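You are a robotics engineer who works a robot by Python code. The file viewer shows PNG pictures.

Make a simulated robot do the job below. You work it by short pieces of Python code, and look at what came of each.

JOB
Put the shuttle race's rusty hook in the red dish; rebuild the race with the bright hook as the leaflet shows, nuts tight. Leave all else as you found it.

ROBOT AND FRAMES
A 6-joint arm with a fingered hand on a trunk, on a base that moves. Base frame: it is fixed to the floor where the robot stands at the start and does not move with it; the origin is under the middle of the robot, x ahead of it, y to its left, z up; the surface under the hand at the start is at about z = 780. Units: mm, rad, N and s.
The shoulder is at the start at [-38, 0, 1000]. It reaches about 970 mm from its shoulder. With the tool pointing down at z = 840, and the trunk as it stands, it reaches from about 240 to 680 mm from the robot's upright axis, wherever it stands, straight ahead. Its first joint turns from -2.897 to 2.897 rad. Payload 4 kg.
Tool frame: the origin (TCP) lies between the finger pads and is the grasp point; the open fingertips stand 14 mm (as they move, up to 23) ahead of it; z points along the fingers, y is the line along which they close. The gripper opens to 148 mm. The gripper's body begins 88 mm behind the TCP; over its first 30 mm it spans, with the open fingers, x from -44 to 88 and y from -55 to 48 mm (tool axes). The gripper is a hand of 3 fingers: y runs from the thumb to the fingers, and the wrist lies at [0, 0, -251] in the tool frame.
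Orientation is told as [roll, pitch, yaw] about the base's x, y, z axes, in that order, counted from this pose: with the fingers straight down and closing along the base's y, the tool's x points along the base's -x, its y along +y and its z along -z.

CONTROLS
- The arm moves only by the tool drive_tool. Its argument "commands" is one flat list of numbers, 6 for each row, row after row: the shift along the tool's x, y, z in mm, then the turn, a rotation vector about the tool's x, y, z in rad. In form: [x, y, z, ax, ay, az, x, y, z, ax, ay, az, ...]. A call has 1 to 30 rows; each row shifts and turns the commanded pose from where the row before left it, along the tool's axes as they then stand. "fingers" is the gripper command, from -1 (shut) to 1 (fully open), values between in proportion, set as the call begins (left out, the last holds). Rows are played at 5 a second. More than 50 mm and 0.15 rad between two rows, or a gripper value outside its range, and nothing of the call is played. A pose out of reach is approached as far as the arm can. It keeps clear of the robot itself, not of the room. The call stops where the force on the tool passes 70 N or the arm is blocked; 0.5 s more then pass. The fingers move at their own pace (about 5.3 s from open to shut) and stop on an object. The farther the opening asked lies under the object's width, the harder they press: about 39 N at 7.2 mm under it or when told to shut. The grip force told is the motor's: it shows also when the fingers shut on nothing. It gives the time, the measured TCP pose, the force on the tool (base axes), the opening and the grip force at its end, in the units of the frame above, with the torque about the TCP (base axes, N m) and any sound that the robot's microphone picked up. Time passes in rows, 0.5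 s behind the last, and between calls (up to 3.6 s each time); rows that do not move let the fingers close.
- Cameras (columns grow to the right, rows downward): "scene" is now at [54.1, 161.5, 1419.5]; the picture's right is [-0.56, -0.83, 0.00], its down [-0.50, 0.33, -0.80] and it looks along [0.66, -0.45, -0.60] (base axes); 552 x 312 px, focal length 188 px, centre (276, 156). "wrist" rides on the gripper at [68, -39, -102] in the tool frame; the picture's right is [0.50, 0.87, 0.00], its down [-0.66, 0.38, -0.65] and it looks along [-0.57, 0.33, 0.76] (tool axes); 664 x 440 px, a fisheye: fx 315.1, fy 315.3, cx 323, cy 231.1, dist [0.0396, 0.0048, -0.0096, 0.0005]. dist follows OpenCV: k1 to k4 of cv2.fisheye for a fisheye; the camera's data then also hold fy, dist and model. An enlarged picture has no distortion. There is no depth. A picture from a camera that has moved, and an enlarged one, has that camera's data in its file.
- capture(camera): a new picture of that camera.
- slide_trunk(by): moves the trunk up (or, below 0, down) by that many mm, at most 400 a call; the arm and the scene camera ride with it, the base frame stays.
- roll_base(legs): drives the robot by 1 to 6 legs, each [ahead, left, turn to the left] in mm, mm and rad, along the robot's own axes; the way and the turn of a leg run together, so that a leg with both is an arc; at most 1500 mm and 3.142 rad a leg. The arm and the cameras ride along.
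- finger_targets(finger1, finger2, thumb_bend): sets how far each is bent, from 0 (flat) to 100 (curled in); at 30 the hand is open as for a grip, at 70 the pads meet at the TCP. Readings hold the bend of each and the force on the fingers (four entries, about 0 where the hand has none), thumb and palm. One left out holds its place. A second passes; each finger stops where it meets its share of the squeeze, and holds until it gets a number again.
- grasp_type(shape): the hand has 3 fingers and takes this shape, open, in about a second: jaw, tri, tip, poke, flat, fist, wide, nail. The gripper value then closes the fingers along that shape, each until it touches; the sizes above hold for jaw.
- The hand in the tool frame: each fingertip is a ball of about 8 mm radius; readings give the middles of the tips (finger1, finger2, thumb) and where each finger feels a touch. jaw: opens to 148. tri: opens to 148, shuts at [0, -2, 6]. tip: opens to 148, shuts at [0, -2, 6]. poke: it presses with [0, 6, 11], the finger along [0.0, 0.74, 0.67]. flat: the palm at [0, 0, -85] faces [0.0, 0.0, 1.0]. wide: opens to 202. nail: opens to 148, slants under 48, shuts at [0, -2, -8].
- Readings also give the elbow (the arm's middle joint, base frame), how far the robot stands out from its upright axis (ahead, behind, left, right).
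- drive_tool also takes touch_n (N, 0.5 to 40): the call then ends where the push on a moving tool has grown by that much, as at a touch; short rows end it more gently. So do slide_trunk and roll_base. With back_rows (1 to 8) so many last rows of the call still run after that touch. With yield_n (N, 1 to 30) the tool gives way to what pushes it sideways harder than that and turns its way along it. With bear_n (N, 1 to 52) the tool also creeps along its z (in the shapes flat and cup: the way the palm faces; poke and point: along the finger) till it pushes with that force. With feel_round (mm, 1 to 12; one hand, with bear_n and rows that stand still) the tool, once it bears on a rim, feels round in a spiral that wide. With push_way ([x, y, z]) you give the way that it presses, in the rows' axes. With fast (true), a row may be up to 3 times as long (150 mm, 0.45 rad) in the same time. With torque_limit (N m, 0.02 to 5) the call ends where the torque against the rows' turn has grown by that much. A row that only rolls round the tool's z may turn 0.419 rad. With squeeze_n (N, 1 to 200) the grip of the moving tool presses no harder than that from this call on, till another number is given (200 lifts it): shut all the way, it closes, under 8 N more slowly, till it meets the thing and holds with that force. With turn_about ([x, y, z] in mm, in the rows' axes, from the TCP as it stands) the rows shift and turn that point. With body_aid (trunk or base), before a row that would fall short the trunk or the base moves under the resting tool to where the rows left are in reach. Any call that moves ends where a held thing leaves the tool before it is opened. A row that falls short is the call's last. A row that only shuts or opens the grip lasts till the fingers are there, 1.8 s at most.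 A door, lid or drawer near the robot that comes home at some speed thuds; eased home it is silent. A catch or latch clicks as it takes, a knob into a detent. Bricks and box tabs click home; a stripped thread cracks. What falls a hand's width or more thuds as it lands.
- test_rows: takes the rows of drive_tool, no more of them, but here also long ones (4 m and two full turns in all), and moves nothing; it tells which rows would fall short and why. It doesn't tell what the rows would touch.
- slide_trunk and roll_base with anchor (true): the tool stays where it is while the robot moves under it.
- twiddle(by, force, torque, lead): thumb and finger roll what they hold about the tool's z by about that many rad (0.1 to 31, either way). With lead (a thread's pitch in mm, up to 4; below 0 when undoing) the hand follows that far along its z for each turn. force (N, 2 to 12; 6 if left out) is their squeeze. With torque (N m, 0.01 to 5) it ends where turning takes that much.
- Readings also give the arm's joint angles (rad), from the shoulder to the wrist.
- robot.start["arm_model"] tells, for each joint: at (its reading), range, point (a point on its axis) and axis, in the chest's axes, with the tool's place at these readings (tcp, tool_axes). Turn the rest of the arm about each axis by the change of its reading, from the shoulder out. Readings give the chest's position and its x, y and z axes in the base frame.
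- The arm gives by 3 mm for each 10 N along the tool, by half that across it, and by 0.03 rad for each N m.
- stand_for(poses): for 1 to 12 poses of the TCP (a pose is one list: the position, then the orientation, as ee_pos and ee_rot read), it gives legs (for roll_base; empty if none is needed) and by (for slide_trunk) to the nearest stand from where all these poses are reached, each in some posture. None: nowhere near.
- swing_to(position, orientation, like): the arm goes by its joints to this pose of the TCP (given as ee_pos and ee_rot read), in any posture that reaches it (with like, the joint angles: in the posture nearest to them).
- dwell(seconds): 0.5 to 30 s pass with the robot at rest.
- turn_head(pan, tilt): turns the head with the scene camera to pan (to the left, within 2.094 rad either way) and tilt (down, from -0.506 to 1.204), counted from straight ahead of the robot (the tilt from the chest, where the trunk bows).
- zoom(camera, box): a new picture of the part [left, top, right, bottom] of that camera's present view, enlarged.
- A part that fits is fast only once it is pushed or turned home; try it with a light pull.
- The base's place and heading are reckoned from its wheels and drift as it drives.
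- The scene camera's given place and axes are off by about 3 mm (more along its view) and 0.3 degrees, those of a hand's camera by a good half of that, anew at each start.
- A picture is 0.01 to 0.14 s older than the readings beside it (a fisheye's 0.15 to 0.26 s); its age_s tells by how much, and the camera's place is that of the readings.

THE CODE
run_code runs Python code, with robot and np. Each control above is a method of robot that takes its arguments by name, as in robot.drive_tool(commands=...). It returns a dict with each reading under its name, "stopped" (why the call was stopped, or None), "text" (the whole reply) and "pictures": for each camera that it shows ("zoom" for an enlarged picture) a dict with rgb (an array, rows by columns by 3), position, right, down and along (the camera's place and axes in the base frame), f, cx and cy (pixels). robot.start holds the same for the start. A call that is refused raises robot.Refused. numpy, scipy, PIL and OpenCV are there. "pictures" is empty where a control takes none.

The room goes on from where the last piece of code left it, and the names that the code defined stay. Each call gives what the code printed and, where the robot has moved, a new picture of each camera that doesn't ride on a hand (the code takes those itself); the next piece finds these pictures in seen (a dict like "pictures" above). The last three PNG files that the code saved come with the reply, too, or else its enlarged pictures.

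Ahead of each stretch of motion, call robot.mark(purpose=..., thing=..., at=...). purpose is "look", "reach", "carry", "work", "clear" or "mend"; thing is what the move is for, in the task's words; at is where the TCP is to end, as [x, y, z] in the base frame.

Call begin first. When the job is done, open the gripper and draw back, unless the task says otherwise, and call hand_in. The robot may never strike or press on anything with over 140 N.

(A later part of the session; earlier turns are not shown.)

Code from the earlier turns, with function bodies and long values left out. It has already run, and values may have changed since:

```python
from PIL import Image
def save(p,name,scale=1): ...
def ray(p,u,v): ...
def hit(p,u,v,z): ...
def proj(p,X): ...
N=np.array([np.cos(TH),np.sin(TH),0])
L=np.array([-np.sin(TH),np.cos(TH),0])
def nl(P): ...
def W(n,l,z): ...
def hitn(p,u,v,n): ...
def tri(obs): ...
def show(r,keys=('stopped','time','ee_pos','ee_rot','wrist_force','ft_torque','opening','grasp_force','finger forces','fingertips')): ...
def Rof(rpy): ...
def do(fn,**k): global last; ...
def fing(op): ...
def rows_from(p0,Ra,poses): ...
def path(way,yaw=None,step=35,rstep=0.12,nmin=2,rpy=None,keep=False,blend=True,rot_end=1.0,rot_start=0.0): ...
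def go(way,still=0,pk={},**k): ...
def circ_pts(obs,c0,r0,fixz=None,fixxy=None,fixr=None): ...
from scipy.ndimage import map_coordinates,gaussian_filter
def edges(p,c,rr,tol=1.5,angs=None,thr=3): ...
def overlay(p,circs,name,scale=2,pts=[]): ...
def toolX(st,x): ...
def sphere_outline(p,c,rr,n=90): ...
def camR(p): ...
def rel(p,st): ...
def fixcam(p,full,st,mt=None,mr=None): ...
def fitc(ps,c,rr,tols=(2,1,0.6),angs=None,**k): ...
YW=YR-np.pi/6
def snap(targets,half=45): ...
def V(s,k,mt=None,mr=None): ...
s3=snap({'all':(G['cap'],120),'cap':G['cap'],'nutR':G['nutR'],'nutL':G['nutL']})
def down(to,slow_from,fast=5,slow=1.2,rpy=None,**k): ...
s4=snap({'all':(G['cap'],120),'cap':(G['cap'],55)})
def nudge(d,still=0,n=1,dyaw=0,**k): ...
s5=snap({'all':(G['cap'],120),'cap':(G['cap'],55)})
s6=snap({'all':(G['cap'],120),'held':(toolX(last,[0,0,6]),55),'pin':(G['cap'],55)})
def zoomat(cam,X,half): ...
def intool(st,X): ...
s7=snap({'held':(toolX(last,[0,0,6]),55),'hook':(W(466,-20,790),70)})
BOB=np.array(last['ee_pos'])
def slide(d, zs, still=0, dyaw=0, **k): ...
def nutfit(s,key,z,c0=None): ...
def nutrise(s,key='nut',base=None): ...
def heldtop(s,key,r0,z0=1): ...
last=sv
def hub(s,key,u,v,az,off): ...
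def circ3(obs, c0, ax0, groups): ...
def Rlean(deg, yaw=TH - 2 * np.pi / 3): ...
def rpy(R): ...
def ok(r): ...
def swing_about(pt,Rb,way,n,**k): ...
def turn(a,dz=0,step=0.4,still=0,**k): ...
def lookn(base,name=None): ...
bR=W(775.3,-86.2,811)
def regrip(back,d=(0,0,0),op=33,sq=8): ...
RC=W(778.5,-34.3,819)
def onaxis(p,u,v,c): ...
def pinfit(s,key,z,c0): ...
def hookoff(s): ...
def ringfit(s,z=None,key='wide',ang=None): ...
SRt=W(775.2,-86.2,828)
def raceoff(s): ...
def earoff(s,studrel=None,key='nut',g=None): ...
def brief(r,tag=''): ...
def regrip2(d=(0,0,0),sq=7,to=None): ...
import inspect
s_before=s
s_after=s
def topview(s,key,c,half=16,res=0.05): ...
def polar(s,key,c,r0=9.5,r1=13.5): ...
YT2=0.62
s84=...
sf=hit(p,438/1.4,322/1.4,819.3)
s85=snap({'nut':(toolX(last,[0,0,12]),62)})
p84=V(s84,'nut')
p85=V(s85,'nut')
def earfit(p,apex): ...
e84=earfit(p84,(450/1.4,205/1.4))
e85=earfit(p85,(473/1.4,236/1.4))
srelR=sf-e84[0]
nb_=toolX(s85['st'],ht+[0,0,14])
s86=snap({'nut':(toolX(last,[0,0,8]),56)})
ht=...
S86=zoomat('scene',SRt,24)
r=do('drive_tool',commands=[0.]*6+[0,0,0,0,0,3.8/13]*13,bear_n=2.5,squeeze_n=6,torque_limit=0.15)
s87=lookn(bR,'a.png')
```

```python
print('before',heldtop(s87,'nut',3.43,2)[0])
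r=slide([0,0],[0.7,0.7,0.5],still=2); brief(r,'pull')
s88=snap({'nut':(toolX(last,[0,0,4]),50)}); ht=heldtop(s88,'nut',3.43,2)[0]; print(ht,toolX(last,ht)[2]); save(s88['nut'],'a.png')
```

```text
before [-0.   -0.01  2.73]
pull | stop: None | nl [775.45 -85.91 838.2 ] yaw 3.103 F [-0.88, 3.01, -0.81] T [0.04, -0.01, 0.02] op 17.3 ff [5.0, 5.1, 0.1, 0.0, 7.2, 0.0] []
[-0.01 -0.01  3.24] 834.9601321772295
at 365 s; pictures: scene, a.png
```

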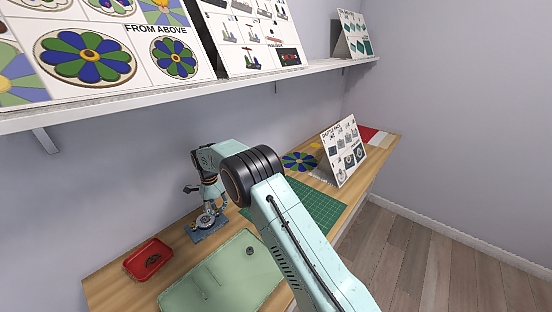

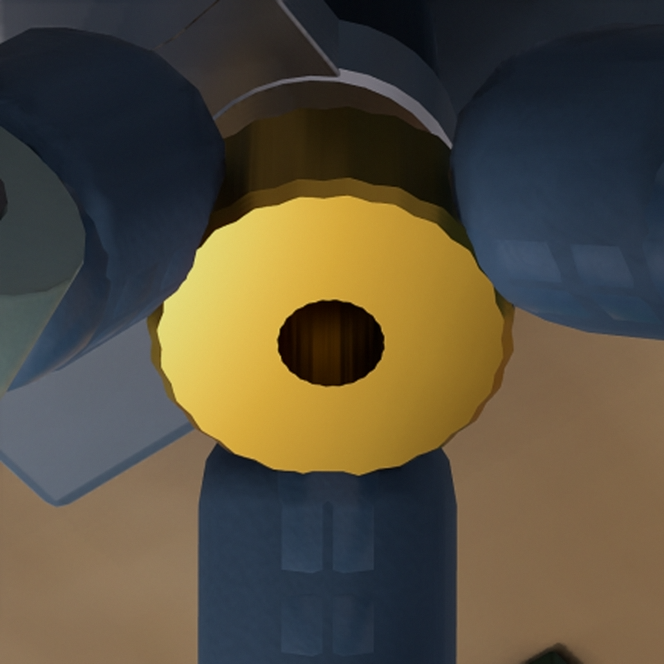

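```python
def stroke(d,sq=7,dz=-0.5,tl=0.12):
    regrip2(d,sq=sq,to=YT2)
    r=turn(3.8,dz=dz,torque_limit=tl); brief(r,'turn'); print(r['fingertips'])
    return r
r=stroke((-0.3,0.3,-1.4))
if not r['stopped']: r=stroke((0,0,0))
s89=snap({'nut':(toolX(last,[0,0,4]),50)}); save(s89['nut'],'a.png')
ht=heldtop(s89,'nut',3.43,2)[0]; print(ht,toolX(last,ht)[2])
```

```text
grip | stop: None | nl [776.6  -86.63 837.3 ] yaw 0.622 F [-0.3, 0.35, 0.33] T [0.03, 0.01, 0.02] op 17.8 ff [6.5, 6.3, 0.0, 0.0, 5.4, 0.1] []
turn | stop: None | nl [775.93 -83.89 837.  ] yaw 3.098 F [1.4, 3.5, 0.0] T [0.02, 0.01, 0.02] op 18.4 ff [6.8, 6.0, 0.1, 0.0, 6.9, 0.0] []
[[14.8, 7.9, 5.2], [-15.1, 7.3, 6.0], [0.4, -16.1, 6.8]]
grip | stop: None | nl [775.   -85.33 836.2 ] yaw 0.619 F [-0.05, -0.21, 0.13] T [0.03, -0.02, -0.01] op 19.1 ff [5.9, 5.6, 0.1, 0.0, 5.6, 0.0] []
turn | stop: None | nl [775.77 -86.43 836.3 ] yaw 3.099 F [1.8, 3.1, -0.3] T [0.01, 0.0, 0.08] op 19.5 ff [5.9, 4.7, 0.0, 0.1, 7.2, 0.0] []
[[14.2, 8.6, 5.9], [-15.1, 7.6, 5.4], [0.5, -18.0, 5.8]]
[-0.46 -0.8   2.37] 833.9378606044663
at 380 s; pictures: scene, a.png
```

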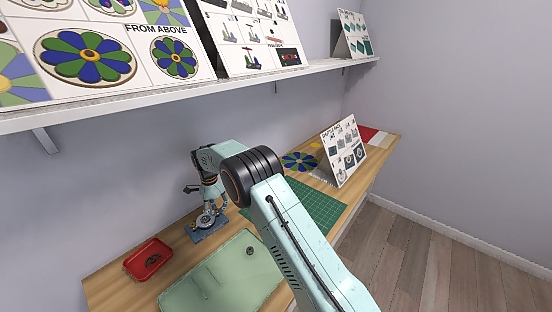

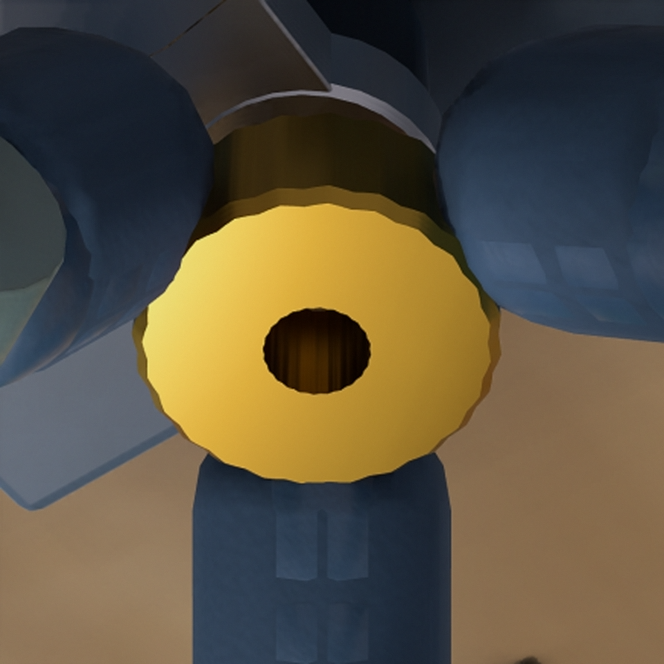

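```python
r=stroke((0.1,0.4,-0.2),dz=-0.5)
if not r['stopped']:
    s90=snap({'nut':(toolX(last,[0,0,4]),50)}); save(s90['nut'],'b.png')
    ht=heldtop(s90,'nut',3.43,2)[0]; print(ht,toolX(last,ht)[2])
    r=stroke((0,0,0),sq=8,dz=0)
s91=snap({'nut':(toolX(last,[0,0,4]),50)}); save(s91['nut'],'a.png')
ht=heldtop(s91,'nut',3.43,2)[0]; print(ht,toolX(last,ht)[2])
```

```text
grip | stop: None | nl [775.26 -85.98 836.4 ] yaw 0.621 F [0.47, -1.09, 0.23] T [0.01, 0.0, 0.02] op 18.2 ff [4.2, 3.6, 0.0, 0.0, 4.9, 0.1] []
turn | stop: None | nl [775.9  -84.87 836.6 ] yaw 3.102 F [0.2, 1.4, 0.3] T [0.01, -0.03, 0.02] op 18.3 ff [6.5, 5.8, 0.1, 0.1, 7.6, 0.0] []
[[13.9, 8.1, 6.1], [-15.6, 8.3, 4.6], [-0.9, -15.0, 6.3]]
[-0.24 -0.41  0.92] 835.680500606962
grip | stop: None | nl [775.   -85.87 836.3 ] yaw 0.615 F [0.19, -0.42, 0.17] T [0.02, -0.04, 0.02] op 17.9 ff [6.7, 6.5, 0.0, 0.0, 6.6, 0.0] []
turn | stop: None | nl [775.66 -86.69 834.6 ] yaw 3.1 F [-2.4, 2.9, 0.0] T [0.04, 0.01, 0.12] op 18.1 ff [7.2, 6.4, 0.0, 0.0, 10.8, 0.0] []
[[16.4, 6.6, 6.1], [-14.7, 9.3, 5.2], [-0.2, -15.7, 5.7]]
[0.11 0.19 2.34] 832.2563040338109
at 396 s; pictures: scene, b.png, a.png
```

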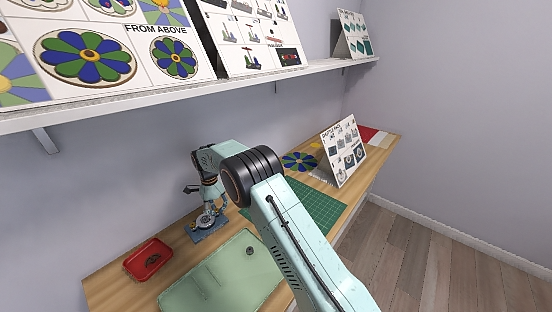

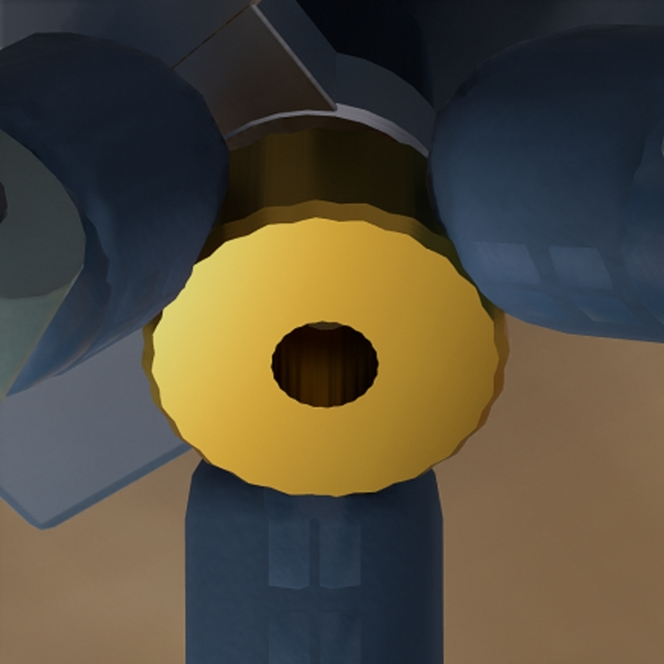

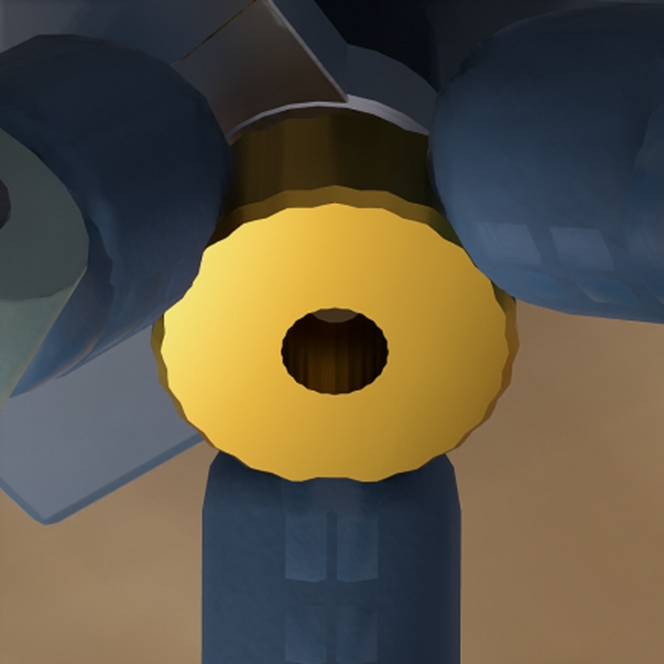

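```python
regrip2((-0.3,0.3,-0.9),sq=12,to=-2.1)
s92=snap({'nut':(toolX(last,[0,0,4]),50)}); save(s92['nut'],'b.png'); print(heldtop(s92,'nut',3.43,1)[0],last['fingertips'],last['touch'])
r=do('drive_tool',commands=[0,0,0,0,0,0.05]*14,torque_limit=0.17); brief(r,'snug'); print(r['fingertips'],r['text'].splitlines()[-1])
s93=snap({'nut':(toolX(last,[0,0,4]),50)}); save(s93['nut'],'a.png'); print(heldtop(s93,'nut',3.43,1)[0])
ims=[]
for s_ in (s92,s93):
    ht=heldtop(s_,'nut',3.43,1)[0]; c=toolX(s_['st'],ht)
    ims.append(polar(s_,'nut',c)); ims.append(polar(s_,'nut',c,2.6,4.2))
Image.fromarray(np.clip(np.vstack(ims)*1.4,0,255).astype(np.uint8)).save('c.png')
```

```text
grip | stop: None | nl [774.24 -84.78 834.4 ] yaw -2.106 F [-0.28, 0.52, 0.4] T [0.02, -0.02, 0.03] op 18.3 ff [11.3, 10.3, 0.1, 0.0, 11.7, 0.0] []
[0.09 0.16 1.27] [[14.8, 7.7, 5.2], [-14.7, 8.9, 5.4], [0.4, -15.4, 6.6]] [[10.2, 5.6, 5.7], [-9.8, 5.7, 4.3], [0.7, -10.7, 6.6]]
snug | stop: None | nl [776.16 -84.44 834.8 ] yaw -2.798 F [0.1, 0.0, -1.3] T [0.0, 0.01, 0.04] op 18.7 ff [8.4, 10.6, 0.0, 0.0, 10.5, 0.0] []
[[14.5, 7.2, 5.0], [-14.7, 8.9, 5.4], [0.4, -15.4, 6.6]] head pan, tilt: [-0.852, 0.55]
[-0.16 -0.28  1.29]
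at 404 s; pictures: scene, b.png, a.png, c.png
```

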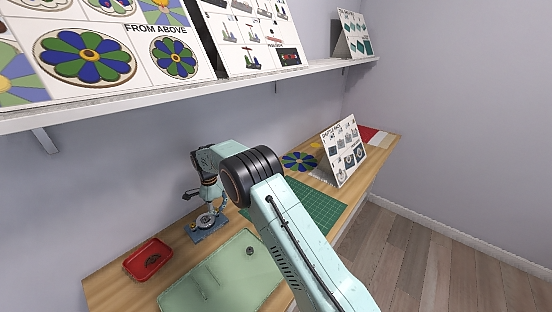

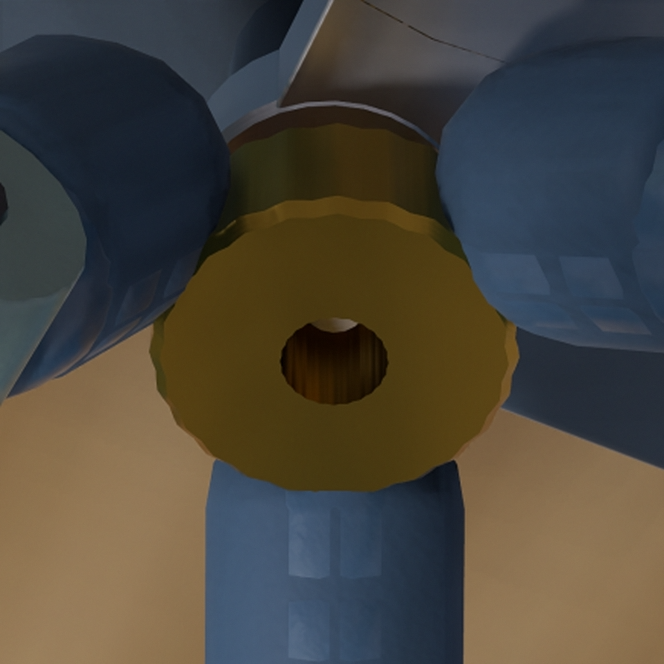

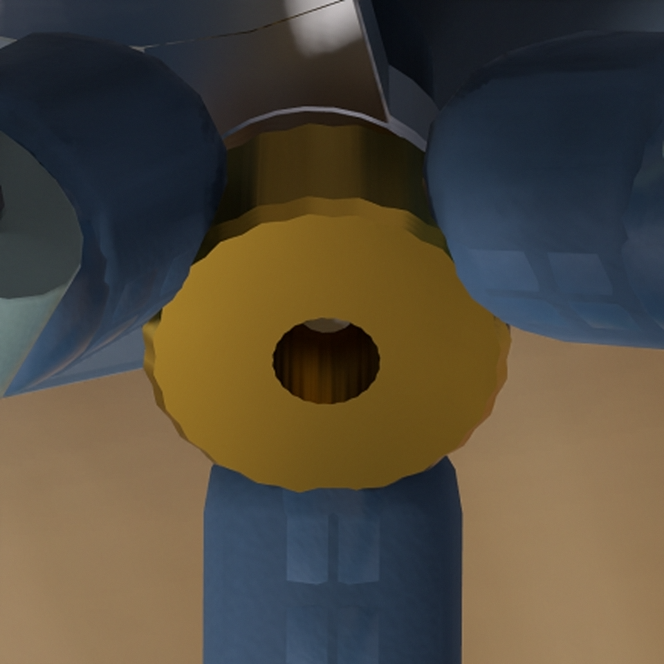

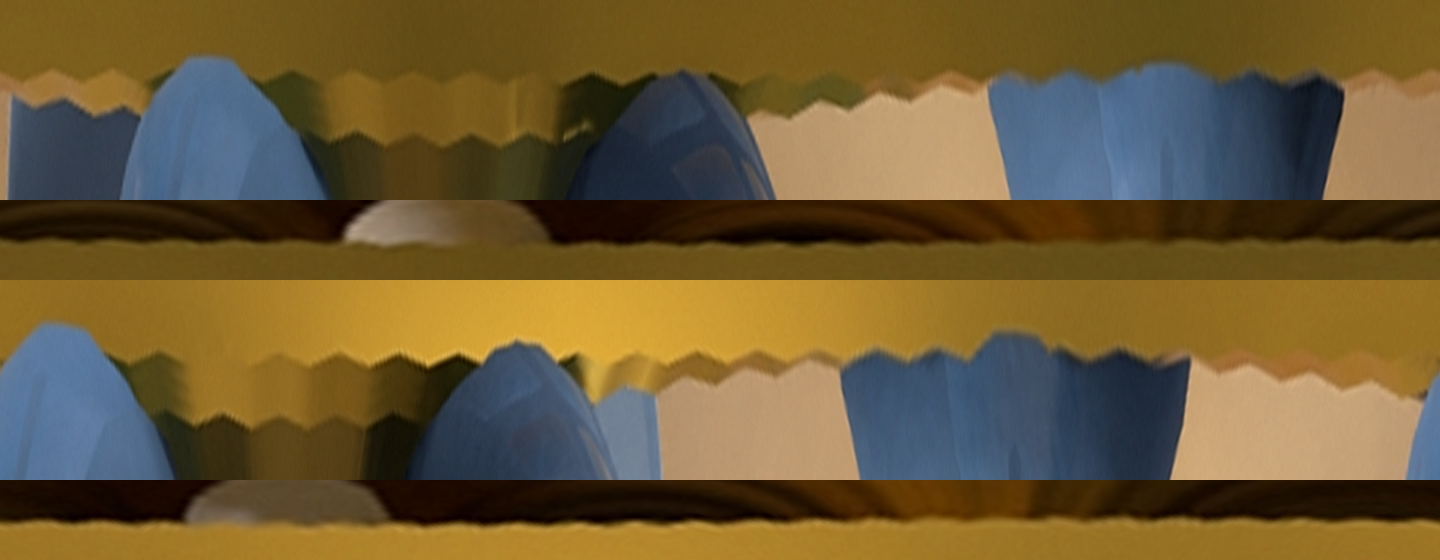

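```python
def phase(s_):
    ht=heldtop(s_,'nut',3.43,1.5)[0]; c=toolX(s_['st'],ht); p=V(s_,'nut')
    im=polar(s_,'nut',c,10.4,11.7).astype(float); g=gaussian_filter(im,(1.5,1.5,0))
    gr=np.linalg.norm(np.diff(g,axis=0),axis=2); rr=gr.argmax(0)*0.02+10.4
    az=np.degrees(np.arctan2((p['position']-c)@L,(p['position']-c)@N)); a=np.arange(0,360,0.25)
    d=(a-az+180)%360-180; m=(np.abs(d)<30)&(gr.max(0)>1.0)&(rr>10.8)&(rr<11.35)
    A=np.stack([np.cos(np.radians(24*a[m])),np.sin(np.radians(24*a[m])),np.ones(m.sum()),d[m]],1)
    x=np.linalg.lstsq(A,rr[m],rcond=None)[0]
    return round(np.degrees(np.arctan2(x[1],x[0]))/24%15,2),round(az,2),round(np.hypot(x[0],x[1]),3),int(m.sum())
print(phase(s91),phase(s92),phase(s93))
r=do('drive_tool',commands=[0,0,0,0,0,0.04]*3,torque_limit=0.17); brief(r,'snug'); print(r['fingertips'],r['text'].splitlines()[-1])
s94=snap({'nut':(toolX(last,[0,0,4]),50)}); save(s94['nut'],'a.png'); print(heldtop(s94,'nut',3.43,1)[0]); print(phase(s94))
```

```text
(np.float64(4.68), np.float64(49.4), np.float64(0.107), 240) (np.float64(5.53), np.float64(111.42), np.float64(0.107), 224) (np.float64(2.25), np.float64(71.48), np.float64(0.111), 181)
snug | stop: None | nl [776.04 -84.7  834.8 ] yaw -2.921 F [-0.9, 0.5, -1.7] T [0.04, 0.04, 0.14] op 18.8 ff [9.3, 10.5, 0.0, 0.0, 15.2, 0.1] []
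[[14.5, 7.2, 5.0], [-14.7, 8.9, 5.4], [0.4, -15.4, 6.6]] head pan, tilt: [-0.852, 0.55]
[-0.21 -0.36  2.09]
(np.float64(13.45), np.float64(63.92), np.float64(0.105), 240)
at 405 s; pictures: scene, a.png
```

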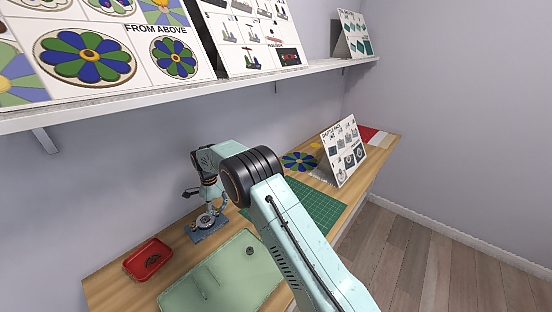

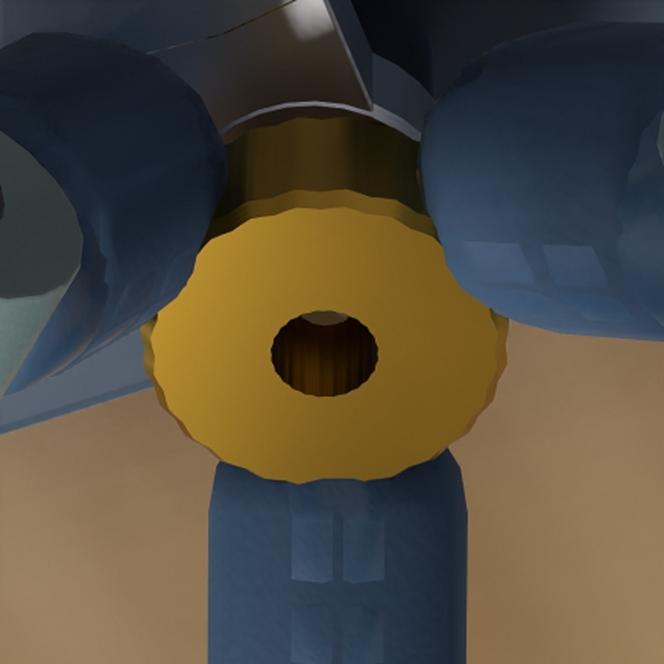

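```python
r=do('drive_tool',commands=[0,0,0.15,0,0,0.04]*3,torque_limit=0.12); brief(r,'snug'); print(r['fingertips'],r['text'].splitlines()[-1])
s95=snap({'nut':(toolX(last,[0,0,4]),50)}); save(s95['nut'],'a.png'); print(heldtop(s95,'nut',3.43,1.5)[0]); print(phase(s95))
print('left',phase(s_before),phase(s_after))
```

```text
snug | stop: None | nl [776.06 -84.48 834.9 ] yaw -3.038 F [-0.5, 0.5, 0.3] T [0.04, 0.04, 0.16] op 18.7 ff [10.1, 11.2, 0.0, 0.0, 14.2, 0.0] []
[[14.5, 7.2, 5.0], [-14.7, 8.9, 5.4], [0.4, -15.4, 6.6]] head pan, tilt: [-0.852, 0.55]
[-0.11 -0.2   1.76]
(np.float64(12.94), np.float64(57.73), np.float64(0.105), 240)
left (np.float64(11.3), np.float64(95.37), np.float64(0.106), 195) (np.float64(14.11), np.float64(75.88), np.float64(0.101), 239)
at 406 s; pictures: scene, a.png
```

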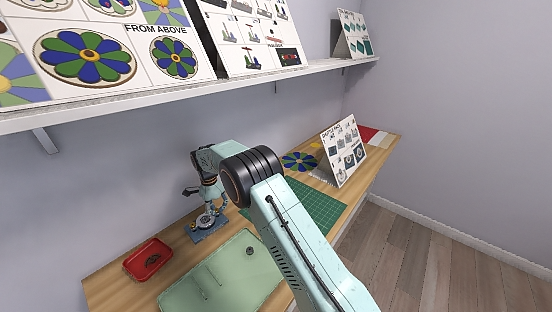

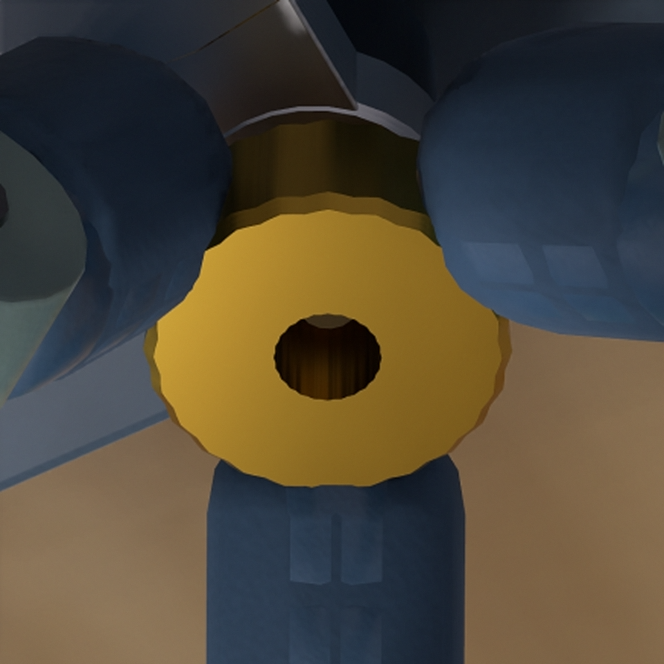

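```python
for f in (regrip,turn,heldtop,nutrise,nutfit,slide):
    try:
        src,_=inspect.findsource(f); print('-----',f.__name__); print(''.join(src))
    except Exception as ex: print(f.__name__,ex)
```

```text
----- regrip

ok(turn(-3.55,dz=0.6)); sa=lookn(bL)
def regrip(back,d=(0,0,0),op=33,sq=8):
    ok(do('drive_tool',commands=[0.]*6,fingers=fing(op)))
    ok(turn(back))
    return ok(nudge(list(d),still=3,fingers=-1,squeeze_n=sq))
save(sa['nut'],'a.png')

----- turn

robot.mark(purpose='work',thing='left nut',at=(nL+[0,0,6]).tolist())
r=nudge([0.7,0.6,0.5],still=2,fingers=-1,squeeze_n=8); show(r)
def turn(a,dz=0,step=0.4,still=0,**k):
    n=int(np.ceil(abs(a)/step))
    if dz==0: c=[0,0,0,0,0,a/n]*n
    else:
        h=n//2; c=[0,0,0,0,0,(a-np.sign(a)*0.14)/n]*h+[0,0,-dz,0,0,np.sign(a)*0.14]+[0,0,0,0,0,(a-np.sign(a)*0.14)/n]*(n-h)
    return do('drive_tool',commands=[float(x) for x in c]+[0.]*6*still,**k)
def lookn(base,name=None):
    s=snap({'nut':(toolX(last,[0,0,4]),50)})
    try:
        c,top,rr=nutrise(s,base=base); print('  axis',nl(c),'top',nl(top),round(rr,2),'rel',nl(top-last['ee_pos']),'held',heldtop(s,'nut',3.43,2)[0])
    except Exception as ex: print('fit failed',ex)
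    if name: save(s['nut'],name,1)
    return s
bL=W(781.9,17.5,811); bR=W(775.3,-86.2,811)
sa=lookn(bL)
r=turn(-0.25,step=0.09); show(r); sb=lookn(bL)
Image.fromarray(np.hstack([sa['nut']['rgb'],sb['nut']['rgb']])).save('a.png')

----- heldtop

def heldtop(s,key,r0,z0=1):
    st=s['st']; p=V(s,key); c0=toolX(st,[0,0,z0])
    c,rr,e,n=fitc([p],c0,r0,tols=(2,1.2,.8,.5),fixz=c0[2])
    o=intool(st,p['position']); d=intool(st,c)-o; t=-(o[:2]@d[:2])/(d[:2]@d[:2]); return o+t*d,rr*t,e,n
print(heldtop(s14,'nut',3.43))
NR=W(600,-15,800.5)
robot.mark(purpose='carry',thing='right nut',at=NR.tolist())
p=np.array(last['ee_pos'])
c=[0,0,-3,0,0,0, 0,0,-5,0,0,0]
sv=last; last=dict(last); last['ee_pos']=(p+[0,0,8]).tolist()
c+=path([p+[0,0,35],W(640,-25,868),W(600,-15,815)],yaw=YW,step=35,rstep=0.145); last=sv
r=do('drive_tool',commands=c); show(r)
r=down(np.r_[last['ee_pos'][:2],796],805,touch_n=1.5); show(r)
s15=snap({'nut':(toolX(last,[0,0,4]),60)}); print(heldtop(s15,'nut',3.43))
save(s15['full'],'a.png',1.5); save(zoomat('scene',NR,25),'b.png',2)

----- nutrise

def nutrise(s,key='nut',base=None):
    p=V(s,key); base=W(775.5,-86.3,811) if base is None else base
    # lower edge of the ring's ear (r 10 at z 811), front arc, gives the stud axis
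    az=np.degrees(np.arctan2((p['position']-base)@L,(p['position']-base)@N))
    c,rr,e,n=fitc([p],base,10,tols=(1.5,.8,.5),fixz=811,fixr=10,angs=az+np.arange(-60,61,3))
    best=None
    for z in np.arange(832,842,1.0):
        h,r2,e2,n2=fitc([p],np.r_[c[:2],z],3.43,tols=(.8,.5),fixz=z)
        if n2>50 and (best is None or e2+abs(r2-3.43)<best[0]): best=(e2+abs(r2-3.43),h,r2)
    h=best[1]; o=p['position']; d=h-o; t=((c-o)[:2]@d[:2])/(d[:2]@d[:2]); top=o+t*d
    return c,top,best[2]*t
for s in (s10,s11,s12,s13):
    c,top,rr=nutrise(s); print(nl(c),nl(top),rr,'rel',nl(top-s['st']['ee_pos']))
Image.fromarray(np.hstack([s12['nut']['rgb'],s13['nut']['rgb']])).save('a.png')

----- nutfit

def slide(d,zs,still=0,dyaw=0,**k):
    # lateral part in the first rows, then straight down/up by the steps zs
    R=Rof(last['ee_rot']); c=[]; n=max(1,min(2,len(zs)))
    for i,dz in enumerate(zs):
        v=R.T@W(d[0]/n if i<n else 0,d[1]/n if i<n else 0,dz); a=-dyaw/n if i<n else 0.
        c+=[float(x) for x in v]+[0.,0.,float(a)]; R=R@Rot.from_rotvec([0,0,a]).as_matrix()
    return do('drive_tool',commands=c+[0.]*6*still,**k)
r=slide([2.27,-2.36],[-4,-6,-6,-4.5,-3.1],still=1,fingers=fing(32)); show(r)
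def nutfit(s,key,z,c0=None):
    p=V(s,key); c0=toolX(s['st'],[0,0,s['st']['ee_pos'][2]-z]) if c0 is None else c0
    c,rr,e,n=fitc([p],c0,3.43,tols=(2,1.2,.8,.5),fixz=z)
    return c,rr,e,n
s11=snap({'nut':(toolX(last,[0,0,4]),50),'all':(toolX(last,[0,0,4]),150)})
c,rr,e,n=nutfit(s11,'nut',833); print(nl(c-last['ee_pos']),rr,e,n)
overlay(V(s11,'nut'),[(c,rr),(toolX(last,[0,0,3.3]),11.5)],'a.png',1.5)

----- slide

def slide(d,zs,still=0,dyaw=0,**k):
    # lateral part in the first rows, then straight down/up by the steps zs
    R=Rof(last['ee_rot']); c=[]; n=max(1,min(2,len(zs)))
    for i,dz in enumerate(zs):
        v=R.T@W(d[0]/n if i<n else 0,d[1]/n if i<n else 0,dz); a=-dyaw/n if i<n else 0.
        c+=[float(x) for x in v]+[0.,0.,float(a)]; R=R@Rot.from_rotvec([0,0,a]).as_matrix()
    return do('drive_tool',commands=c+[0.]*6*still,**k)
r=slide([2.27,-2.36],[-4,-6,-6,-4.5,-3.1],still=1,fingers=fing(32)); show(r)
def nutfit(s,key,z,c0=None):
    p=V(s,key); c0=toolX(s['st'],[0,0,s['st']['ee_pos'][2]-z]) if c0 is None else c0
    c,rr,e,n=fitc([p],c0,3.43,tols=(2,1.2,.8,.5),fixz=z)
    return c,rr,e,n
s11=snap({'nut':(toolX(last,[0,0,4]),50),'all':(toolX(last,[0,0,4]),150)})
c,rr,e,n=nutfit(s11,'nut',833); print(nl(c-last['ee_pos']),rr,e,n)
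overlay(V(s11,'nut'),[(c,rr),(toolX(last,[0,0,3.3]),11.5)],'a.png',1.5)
at 406 s; pictures: none, as the robot has not moved
```

```python
robot.mark(purpose='clear',thing='right nut',at=[float(x) for x in W(775.5,-85.5,866)])
r=do('drive_tool',commands=[0.]*6,fingers=fing(36)); brief(r,'open'); assert not r['stopped']
s96=snap({'nut':(toolX(last,[0,0,4]),50)}); save(s96['nut'],'c.png')
p0=np.array(last['ee_pos'])
tg=BOB+[0,0,22]
robot.mark(purpose='reach',thing='bobbin case',at=[float(x) for x in BOB])
r=go([p0+[0,0,36],W(640,-76,868),tg+[0,0,18],tg],yaw=YW,step=30,rstep=0.14,rot_start=0.05,rot_end=0.95,still=2); brief(r,'above')
s97=snap({'case':BOB-[0,0,5]})
save(s97['case'],'a.png'); save(zoomat('scene',RC,36),'b.png',2)
```

```text
open | stop: None | nl [776.81 -84.72 834.8 ] yaw -3.044 F [-0.12, 1.05, 1.04] T [0.07, -0.01, 0.01] op 37.5 ff [0.1, 0.0, 0.1, 0.0, 2.4, 0.0] []
above | stop: None | nl [555.49 -72.76 826.5 ] yaw -0.964 F [0.41, -0.24, -0.14] T [0.0, 0.01, -0.02] op 34.9 ff [0.0, 0.0, 0.1, 0.0, 0.0, 0.1] []
at 412 s; pictures: scene, c.png, a.png, b.png
```

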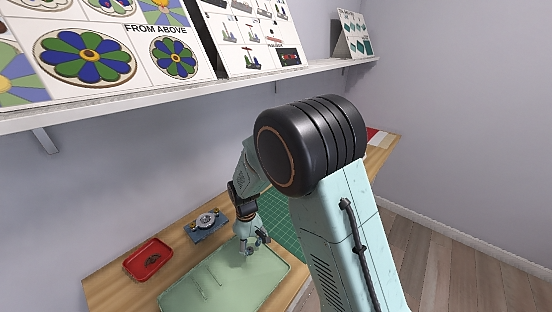

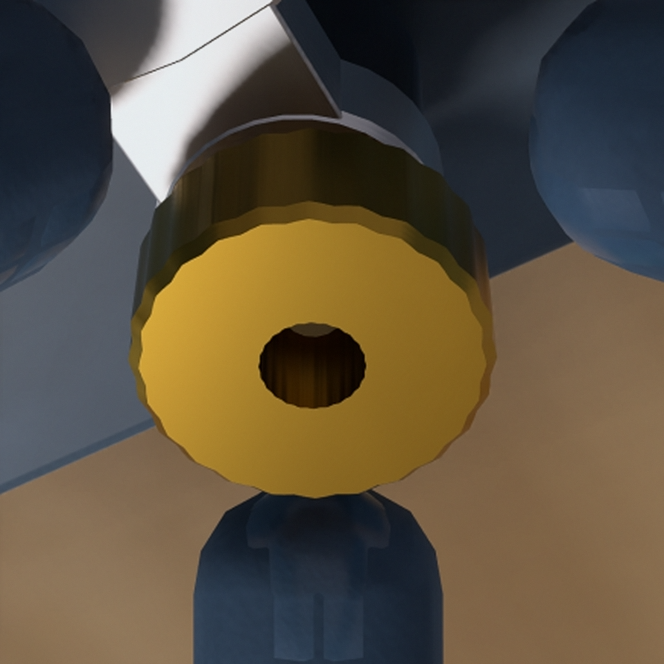

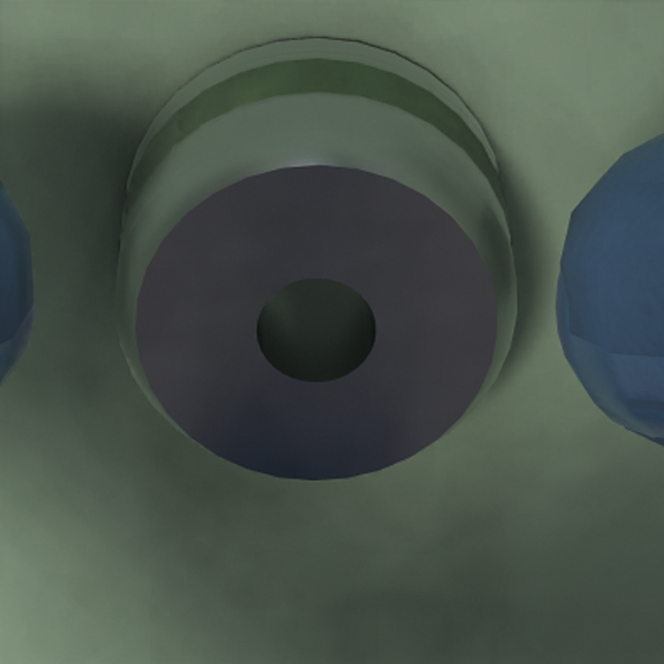

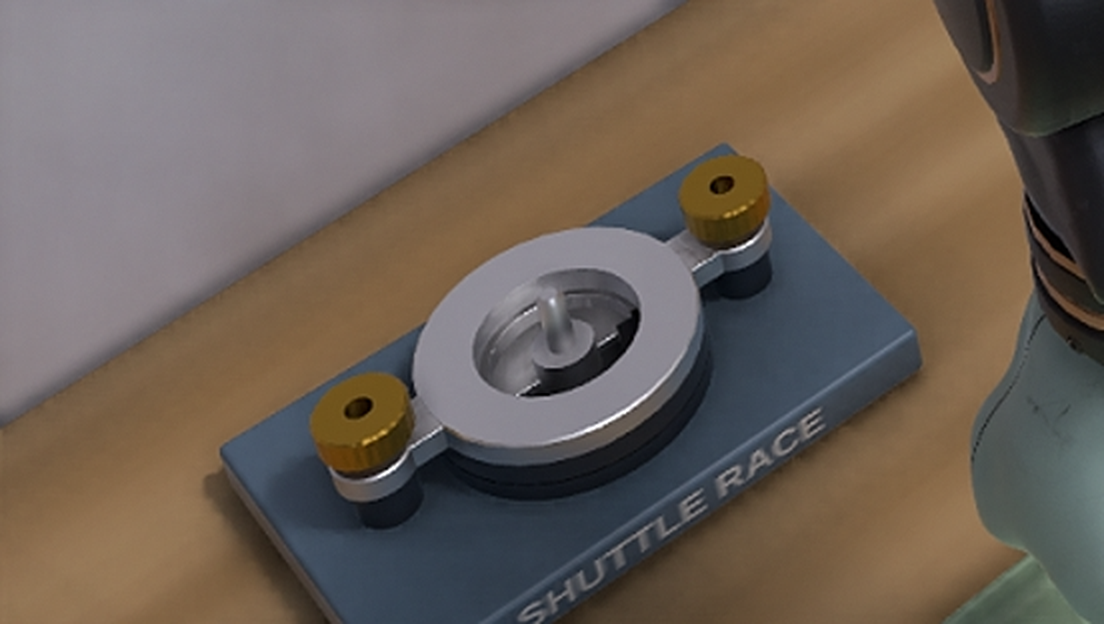

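```python
p=V(s97,'case'); c0=hit(p,316,329,799)
c,rr,e,n=fitc([p],c0,12,tols=(.8,.5,.4),fixz=799); ch,rh,eh,nh=fitc([p],c0,4,tols=(.8,.5,.4),fixz=799)
o=p['position']; c_=o+12/rr*(c-o)
print(nl(c),rr,e,n,nl(ch),rh,'rel',nl(c-last['ee_pos']),'by size',nl(c_-last['ee_pos']))
d=nl((c+c_)/2-last['ee_pos']); tot=d[2]+4.6
zs=np.array([3,4.5,5,4.5,3,1.8,0.9]); zs=zs/zs.sum()*tot
r=slide([0.8*d[0],0.8*d[1]],list(zs),still=2,touch_n=3); brief(r,'down')
s98=snap({'case':(toolX(last,[0,0,6]),55)}); save(s98['case'],'a.png')
p=V(s98,'case'); c,rr,e,n=fitc([p],toolX(last,[0,0,4.6]),12,tols=(1.2,.8,.5,.4),fixz=last['ee_pos'][2]-4.6); o=p['position']; c_=o+12/rr*(c-o)
print(rr,e,n,'rel',nl(c-last['ee_pos']),'by size',nl(c_-last['ee_pos']))
```

```text
[556.38 -71.68 799.  ] 12.183492835469005 0.01835203753936021 70 [556.38 -71.68 799.  ] 4.0252711945465025 rel [  0.89   1.08 -27.5 ] by size [ -0.3    1.12 -25.52]
down | stop: None | nl [556.47 -72.26 803.9 ] yaw -0.964 F [0.11, -0.15, 0.07] T [0.0, 0.02, 0.0] op 34.9 ff [0.0, 0.0, 0.1, 0.0, 0.1, 0.0] []
12.13412836966206 0.022914696834703818 69 rel [ 0.05  0.63 -4.6 ] by size [-0.82  0.66 -3.4 ]
at 414 s; pictures: scene, a.png
```

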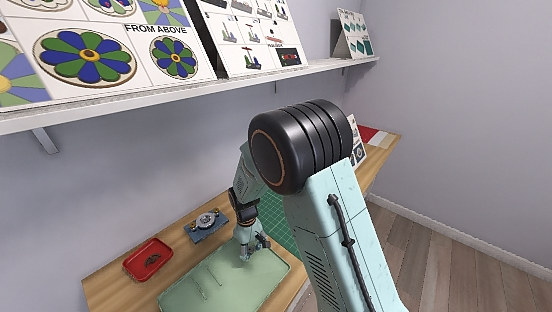

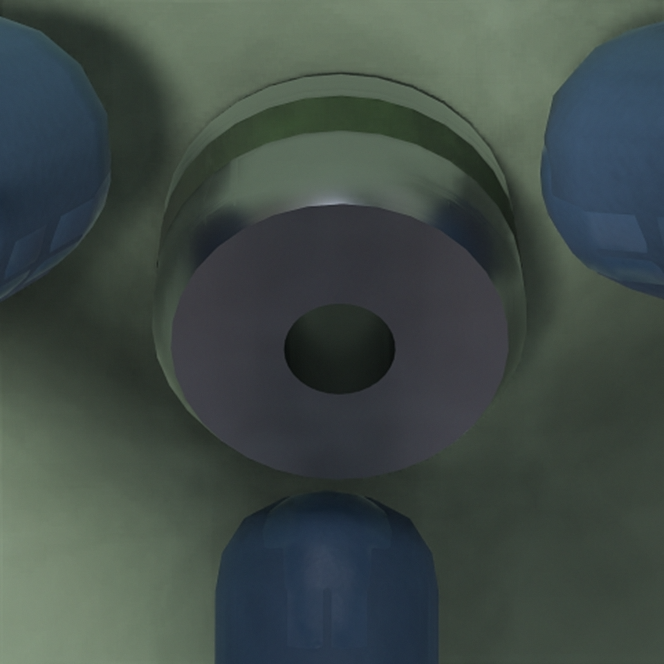

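```python
r=nudge([-0.1,0.5,-0.6],still=4,fingers=-1,squeeze_n=6); brief(r,'grip'); print(r['fingertips'],r['touch'])
s99=snap({'case':(toolX(last,[0,0,6]),55)}); save(s99['case'],'a.png')
print(heldtop(s99,'case',12.1,3.7))
for nm_,s_ in (('s3',s3),('s4',s4),('s5',s5),('s6',s6),('s7',s7)): print(nm_,list(s_.keys()),nl(s_['st']['ee_pos']),s_['st']['ee_rot'])
```

```text
grip | stop: None | nl [555.23 -69.42 804.1 ] yaw -0.964 F [0.02, -0.24, 0.06] T [-0.01, 0.02, -0.02] op 21.8 ff [5.0, 5.5, 0.1, 0.0, 4.9, 0.0] []
[[17.5, 9.9, 4.7], [-16.7, 9.2, 5.8], [0.3, -18.1, 5.8]] [[11.8, 6.5, 6.0], [-10.9, 7.6, 5.7], [1.6, -12.1, 5.7]]
(array([0.37, 0.61, 3.55]), np.float64(12.277007123748822), np.float64(0.04237286833477505), 67)
s3 ['full', 'st', 'all', 'cap', 'nutR', 'nutL'] [777.34 -35.49 858.2 ] [-0.003, -0.006, -0.961]
s4 ['full', 'st', 'all', 'cap'] [778.47 -34.29 834.8 ] [-0.002, 0.003, -0.958]
s5 ['full', 'st', 'all', 'cap'] [777.28 -33.47 835.  ] [-0.002, 0.003, -0.958]
s6 ['full', 'st', 'all', 'held', 'pin'] [778.53 -33.08 871.7 ] [-0.002, 0.003, -0.958]
s7 ['full', 'st', 'held', 'hook'] [551.92 -70.31 821.2 ] [0.003, -0.001, -0.969]
at 416 s; pictures: scene, a.png
```

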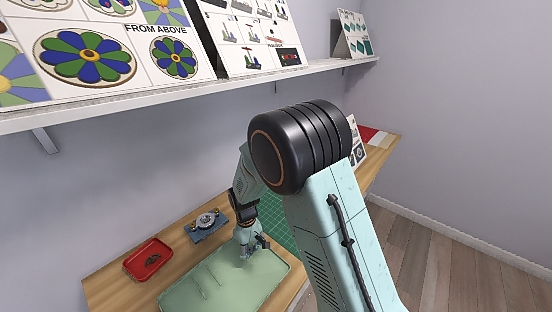

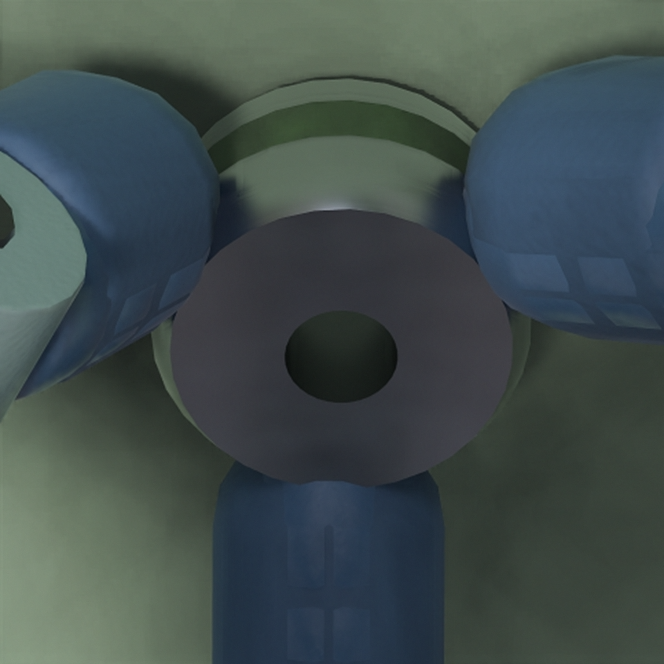

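```python
p0=np.array(last['ee_pos'])
robot.mark(purpose='carry',thing='bobbin case',at=[float(x) for x in RC+[0,0,16]])
tg=np.r_[RC[:2],868]
r=go([p0+[0,0,45],W(680,-50,880),tg+[0,0,14],tg],yaw=YW,step=24,still=2); brief(r,'above')
s100=snap({'case':(toolX(last,[0,0,6]),55),'all':(toolX(last,[0,0,30]),110),'hub':(np.r_[RC[:2],814],30)})
save(s100['all'],'a.png',1.5); save(s100['hub'],'b.png',1.2); save(zoomat('scene',RC+[0,0,15],28),'c.png',2)
print(heldtop(s100,'case',12.2,3.7))
```

```text
above | stop: None | nl [779.7  -34.66 866.  ] yaw -0.964 F [-0.04, 0.07, -0.19] T [0.01, -0.01, -0.01] op 21.8 ff [5.0, 5.4, 0.1, 0.0, 5.1, 0.0] []
(array([0.39, 0.64, 3.51]), np.float64(12.26548106527852), np.float64(0.03376648097254886), 67)
at 419 s; pictures: scene, a.png, b.png, c.png
```

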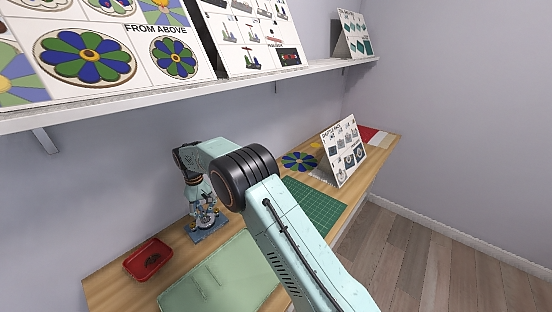

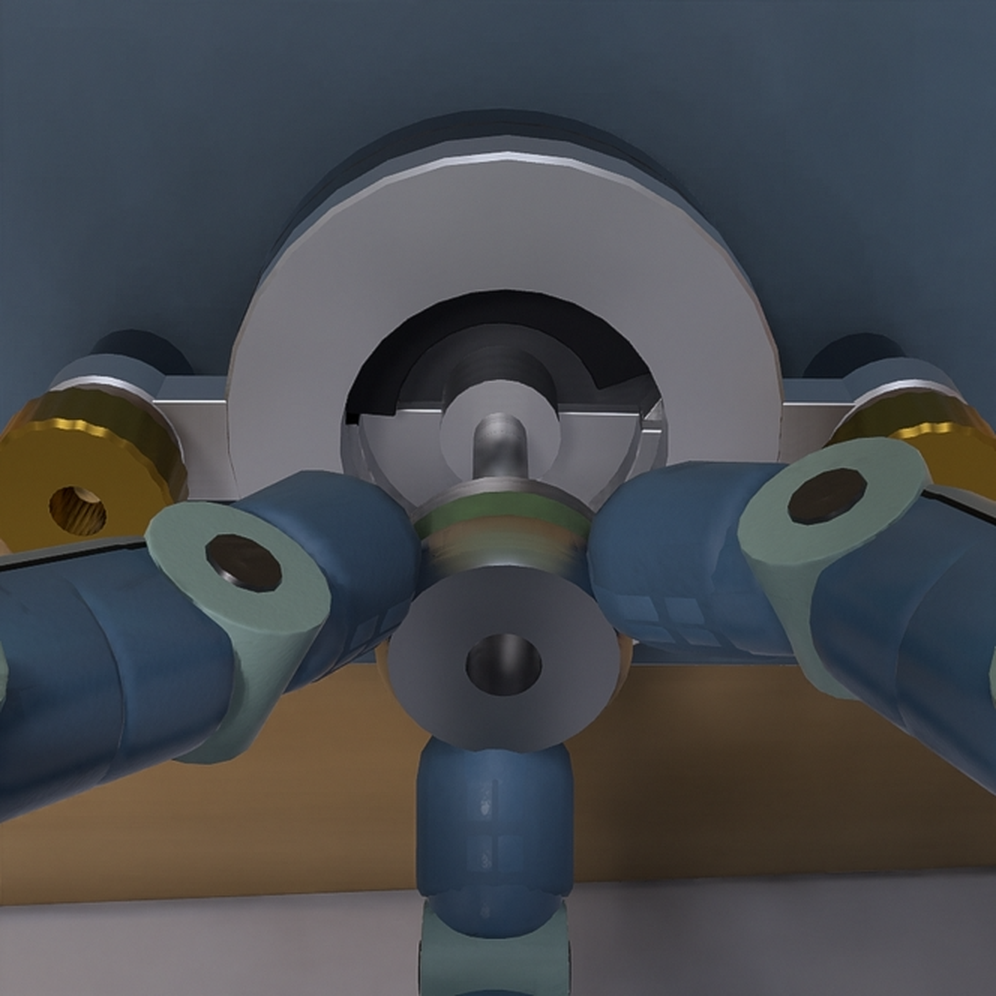

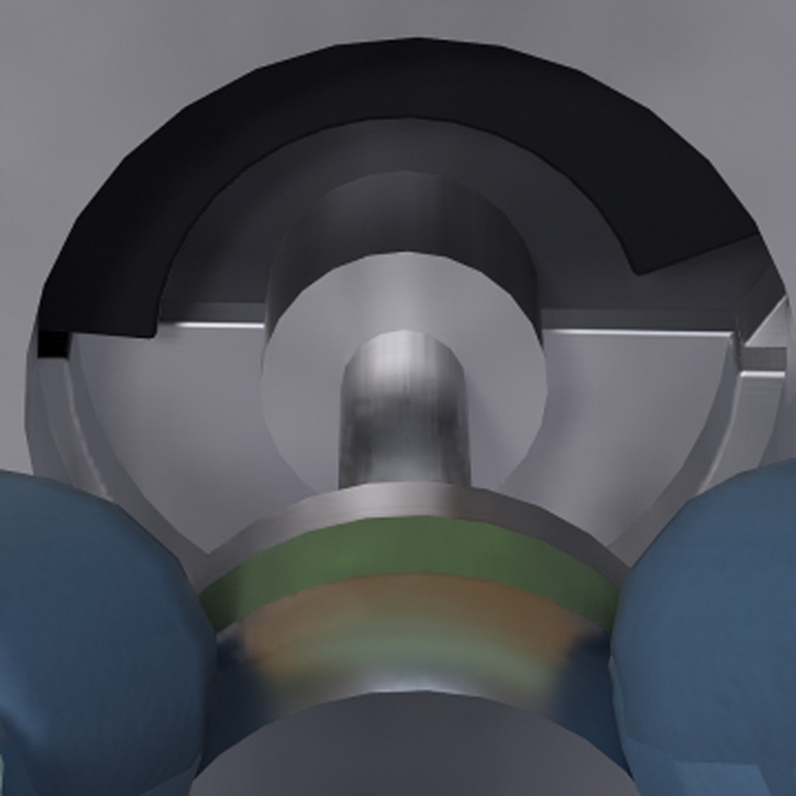

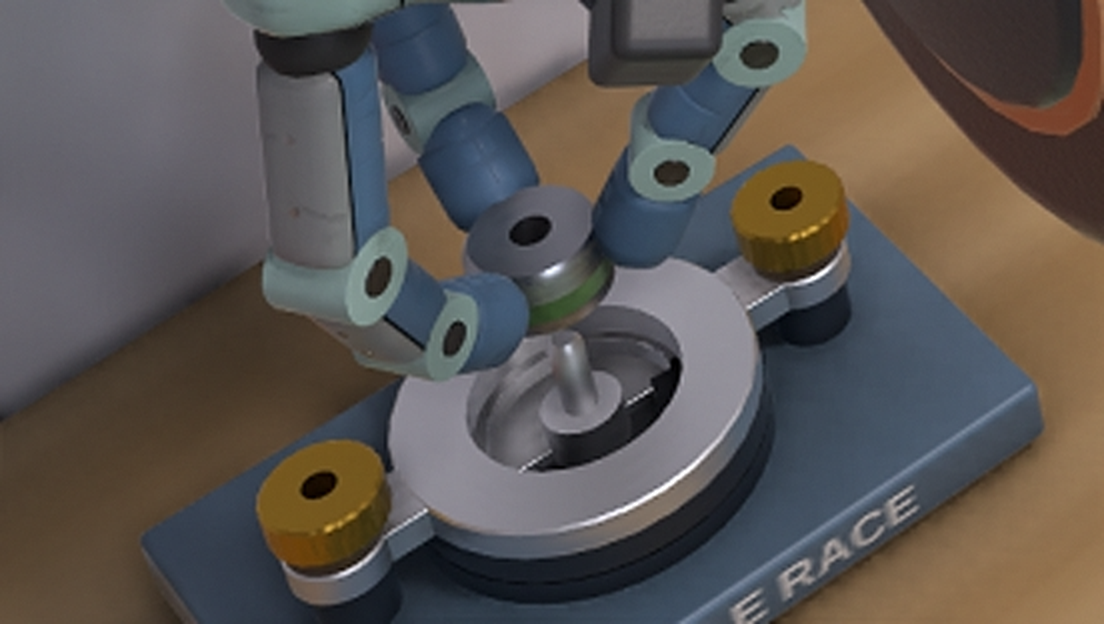

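```python
p=V(s100,'hub'); g=hit(p,404/1.2,385/1.2,814)
hubc,hr_,e,n=fitc([p],g,8,tols=(1,.6,.4),fixz=814,angs=180+np.arange(-110,111,4)); print('hub',nl(hubc),hr_,e,n)
pa=V(s100,'all'); g=hit(pa,505/1.5,437/1.5,819)
rc_,rr_,e,n=fitc([pa],g,21.5,tols=(2,1.2,.6),fixz=819,angs=180+np.arange(-75,76,3)); print('ring',nl(rc_),rr_,e,n)
ht=heldtop(s100,'case',12.2,3.6)[0]; cb_=toolX(s100['st'],ht+[0,0,15]); print(ht,'d',nl(hubc-cb_), last['ee_rot'])
# the same at the pick-up from the pin, for comparison
p6=V(s6,'all'); r6=fitc([p6],RC,21.5,tols=(2.5,1.2,.6),fixz=819,angs=180+np.arange(-75,76,3)); print('s6 ring',nl(r6[0]),r6[1:])
p3=V(s3,'all'); r3=fitc([p3],RC,21.5,tols=(2.5,1.2,.6),fixz=819,angs=180+np.arange(-75,76,3)); print('s3 ring',nl(r3[0]),r3[1:])
pc_=V(s100,'case'); cc_=fitc([pc_],toolX(last,ht),12.2,tols=(.6,.4),fixz=toolX(last,ht)[2]); print('case top',intool(last,cc_[0]),cc_[1:])
overlay(pa,[(hubc,hr_),(rc_,rr_),(cb_,13.5),(toolX(last,ht),12.2)],'a.png',1.5)
```

```text
hub [777.54 -33.83 814.  ] 8.068491907656117 0.02121398737548219 53
ring [777.48 -33.34 819.  ] 21.340387299101685 0.02230230899782981 51
[0.39 0.64 3.51] d [ -2.19   0.03 -33.5 ] [0.002, 0.001, -0.964]
s6 ring [779.92 -34.47 819.  ] (np.float64(21.53819013829826), np.float64(0.03498638738024695), 51)
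s3 ring [777.69 -34.79 819.  ] (np.float64(21.640498602321667), np.float64(0.026635703423742996), 51)
case top [0.38 0.63 3.51] (np.float64(12.26871752081011), np.float64(0.032471576098599186), 65)
at 419 s; pictures: a.png
```

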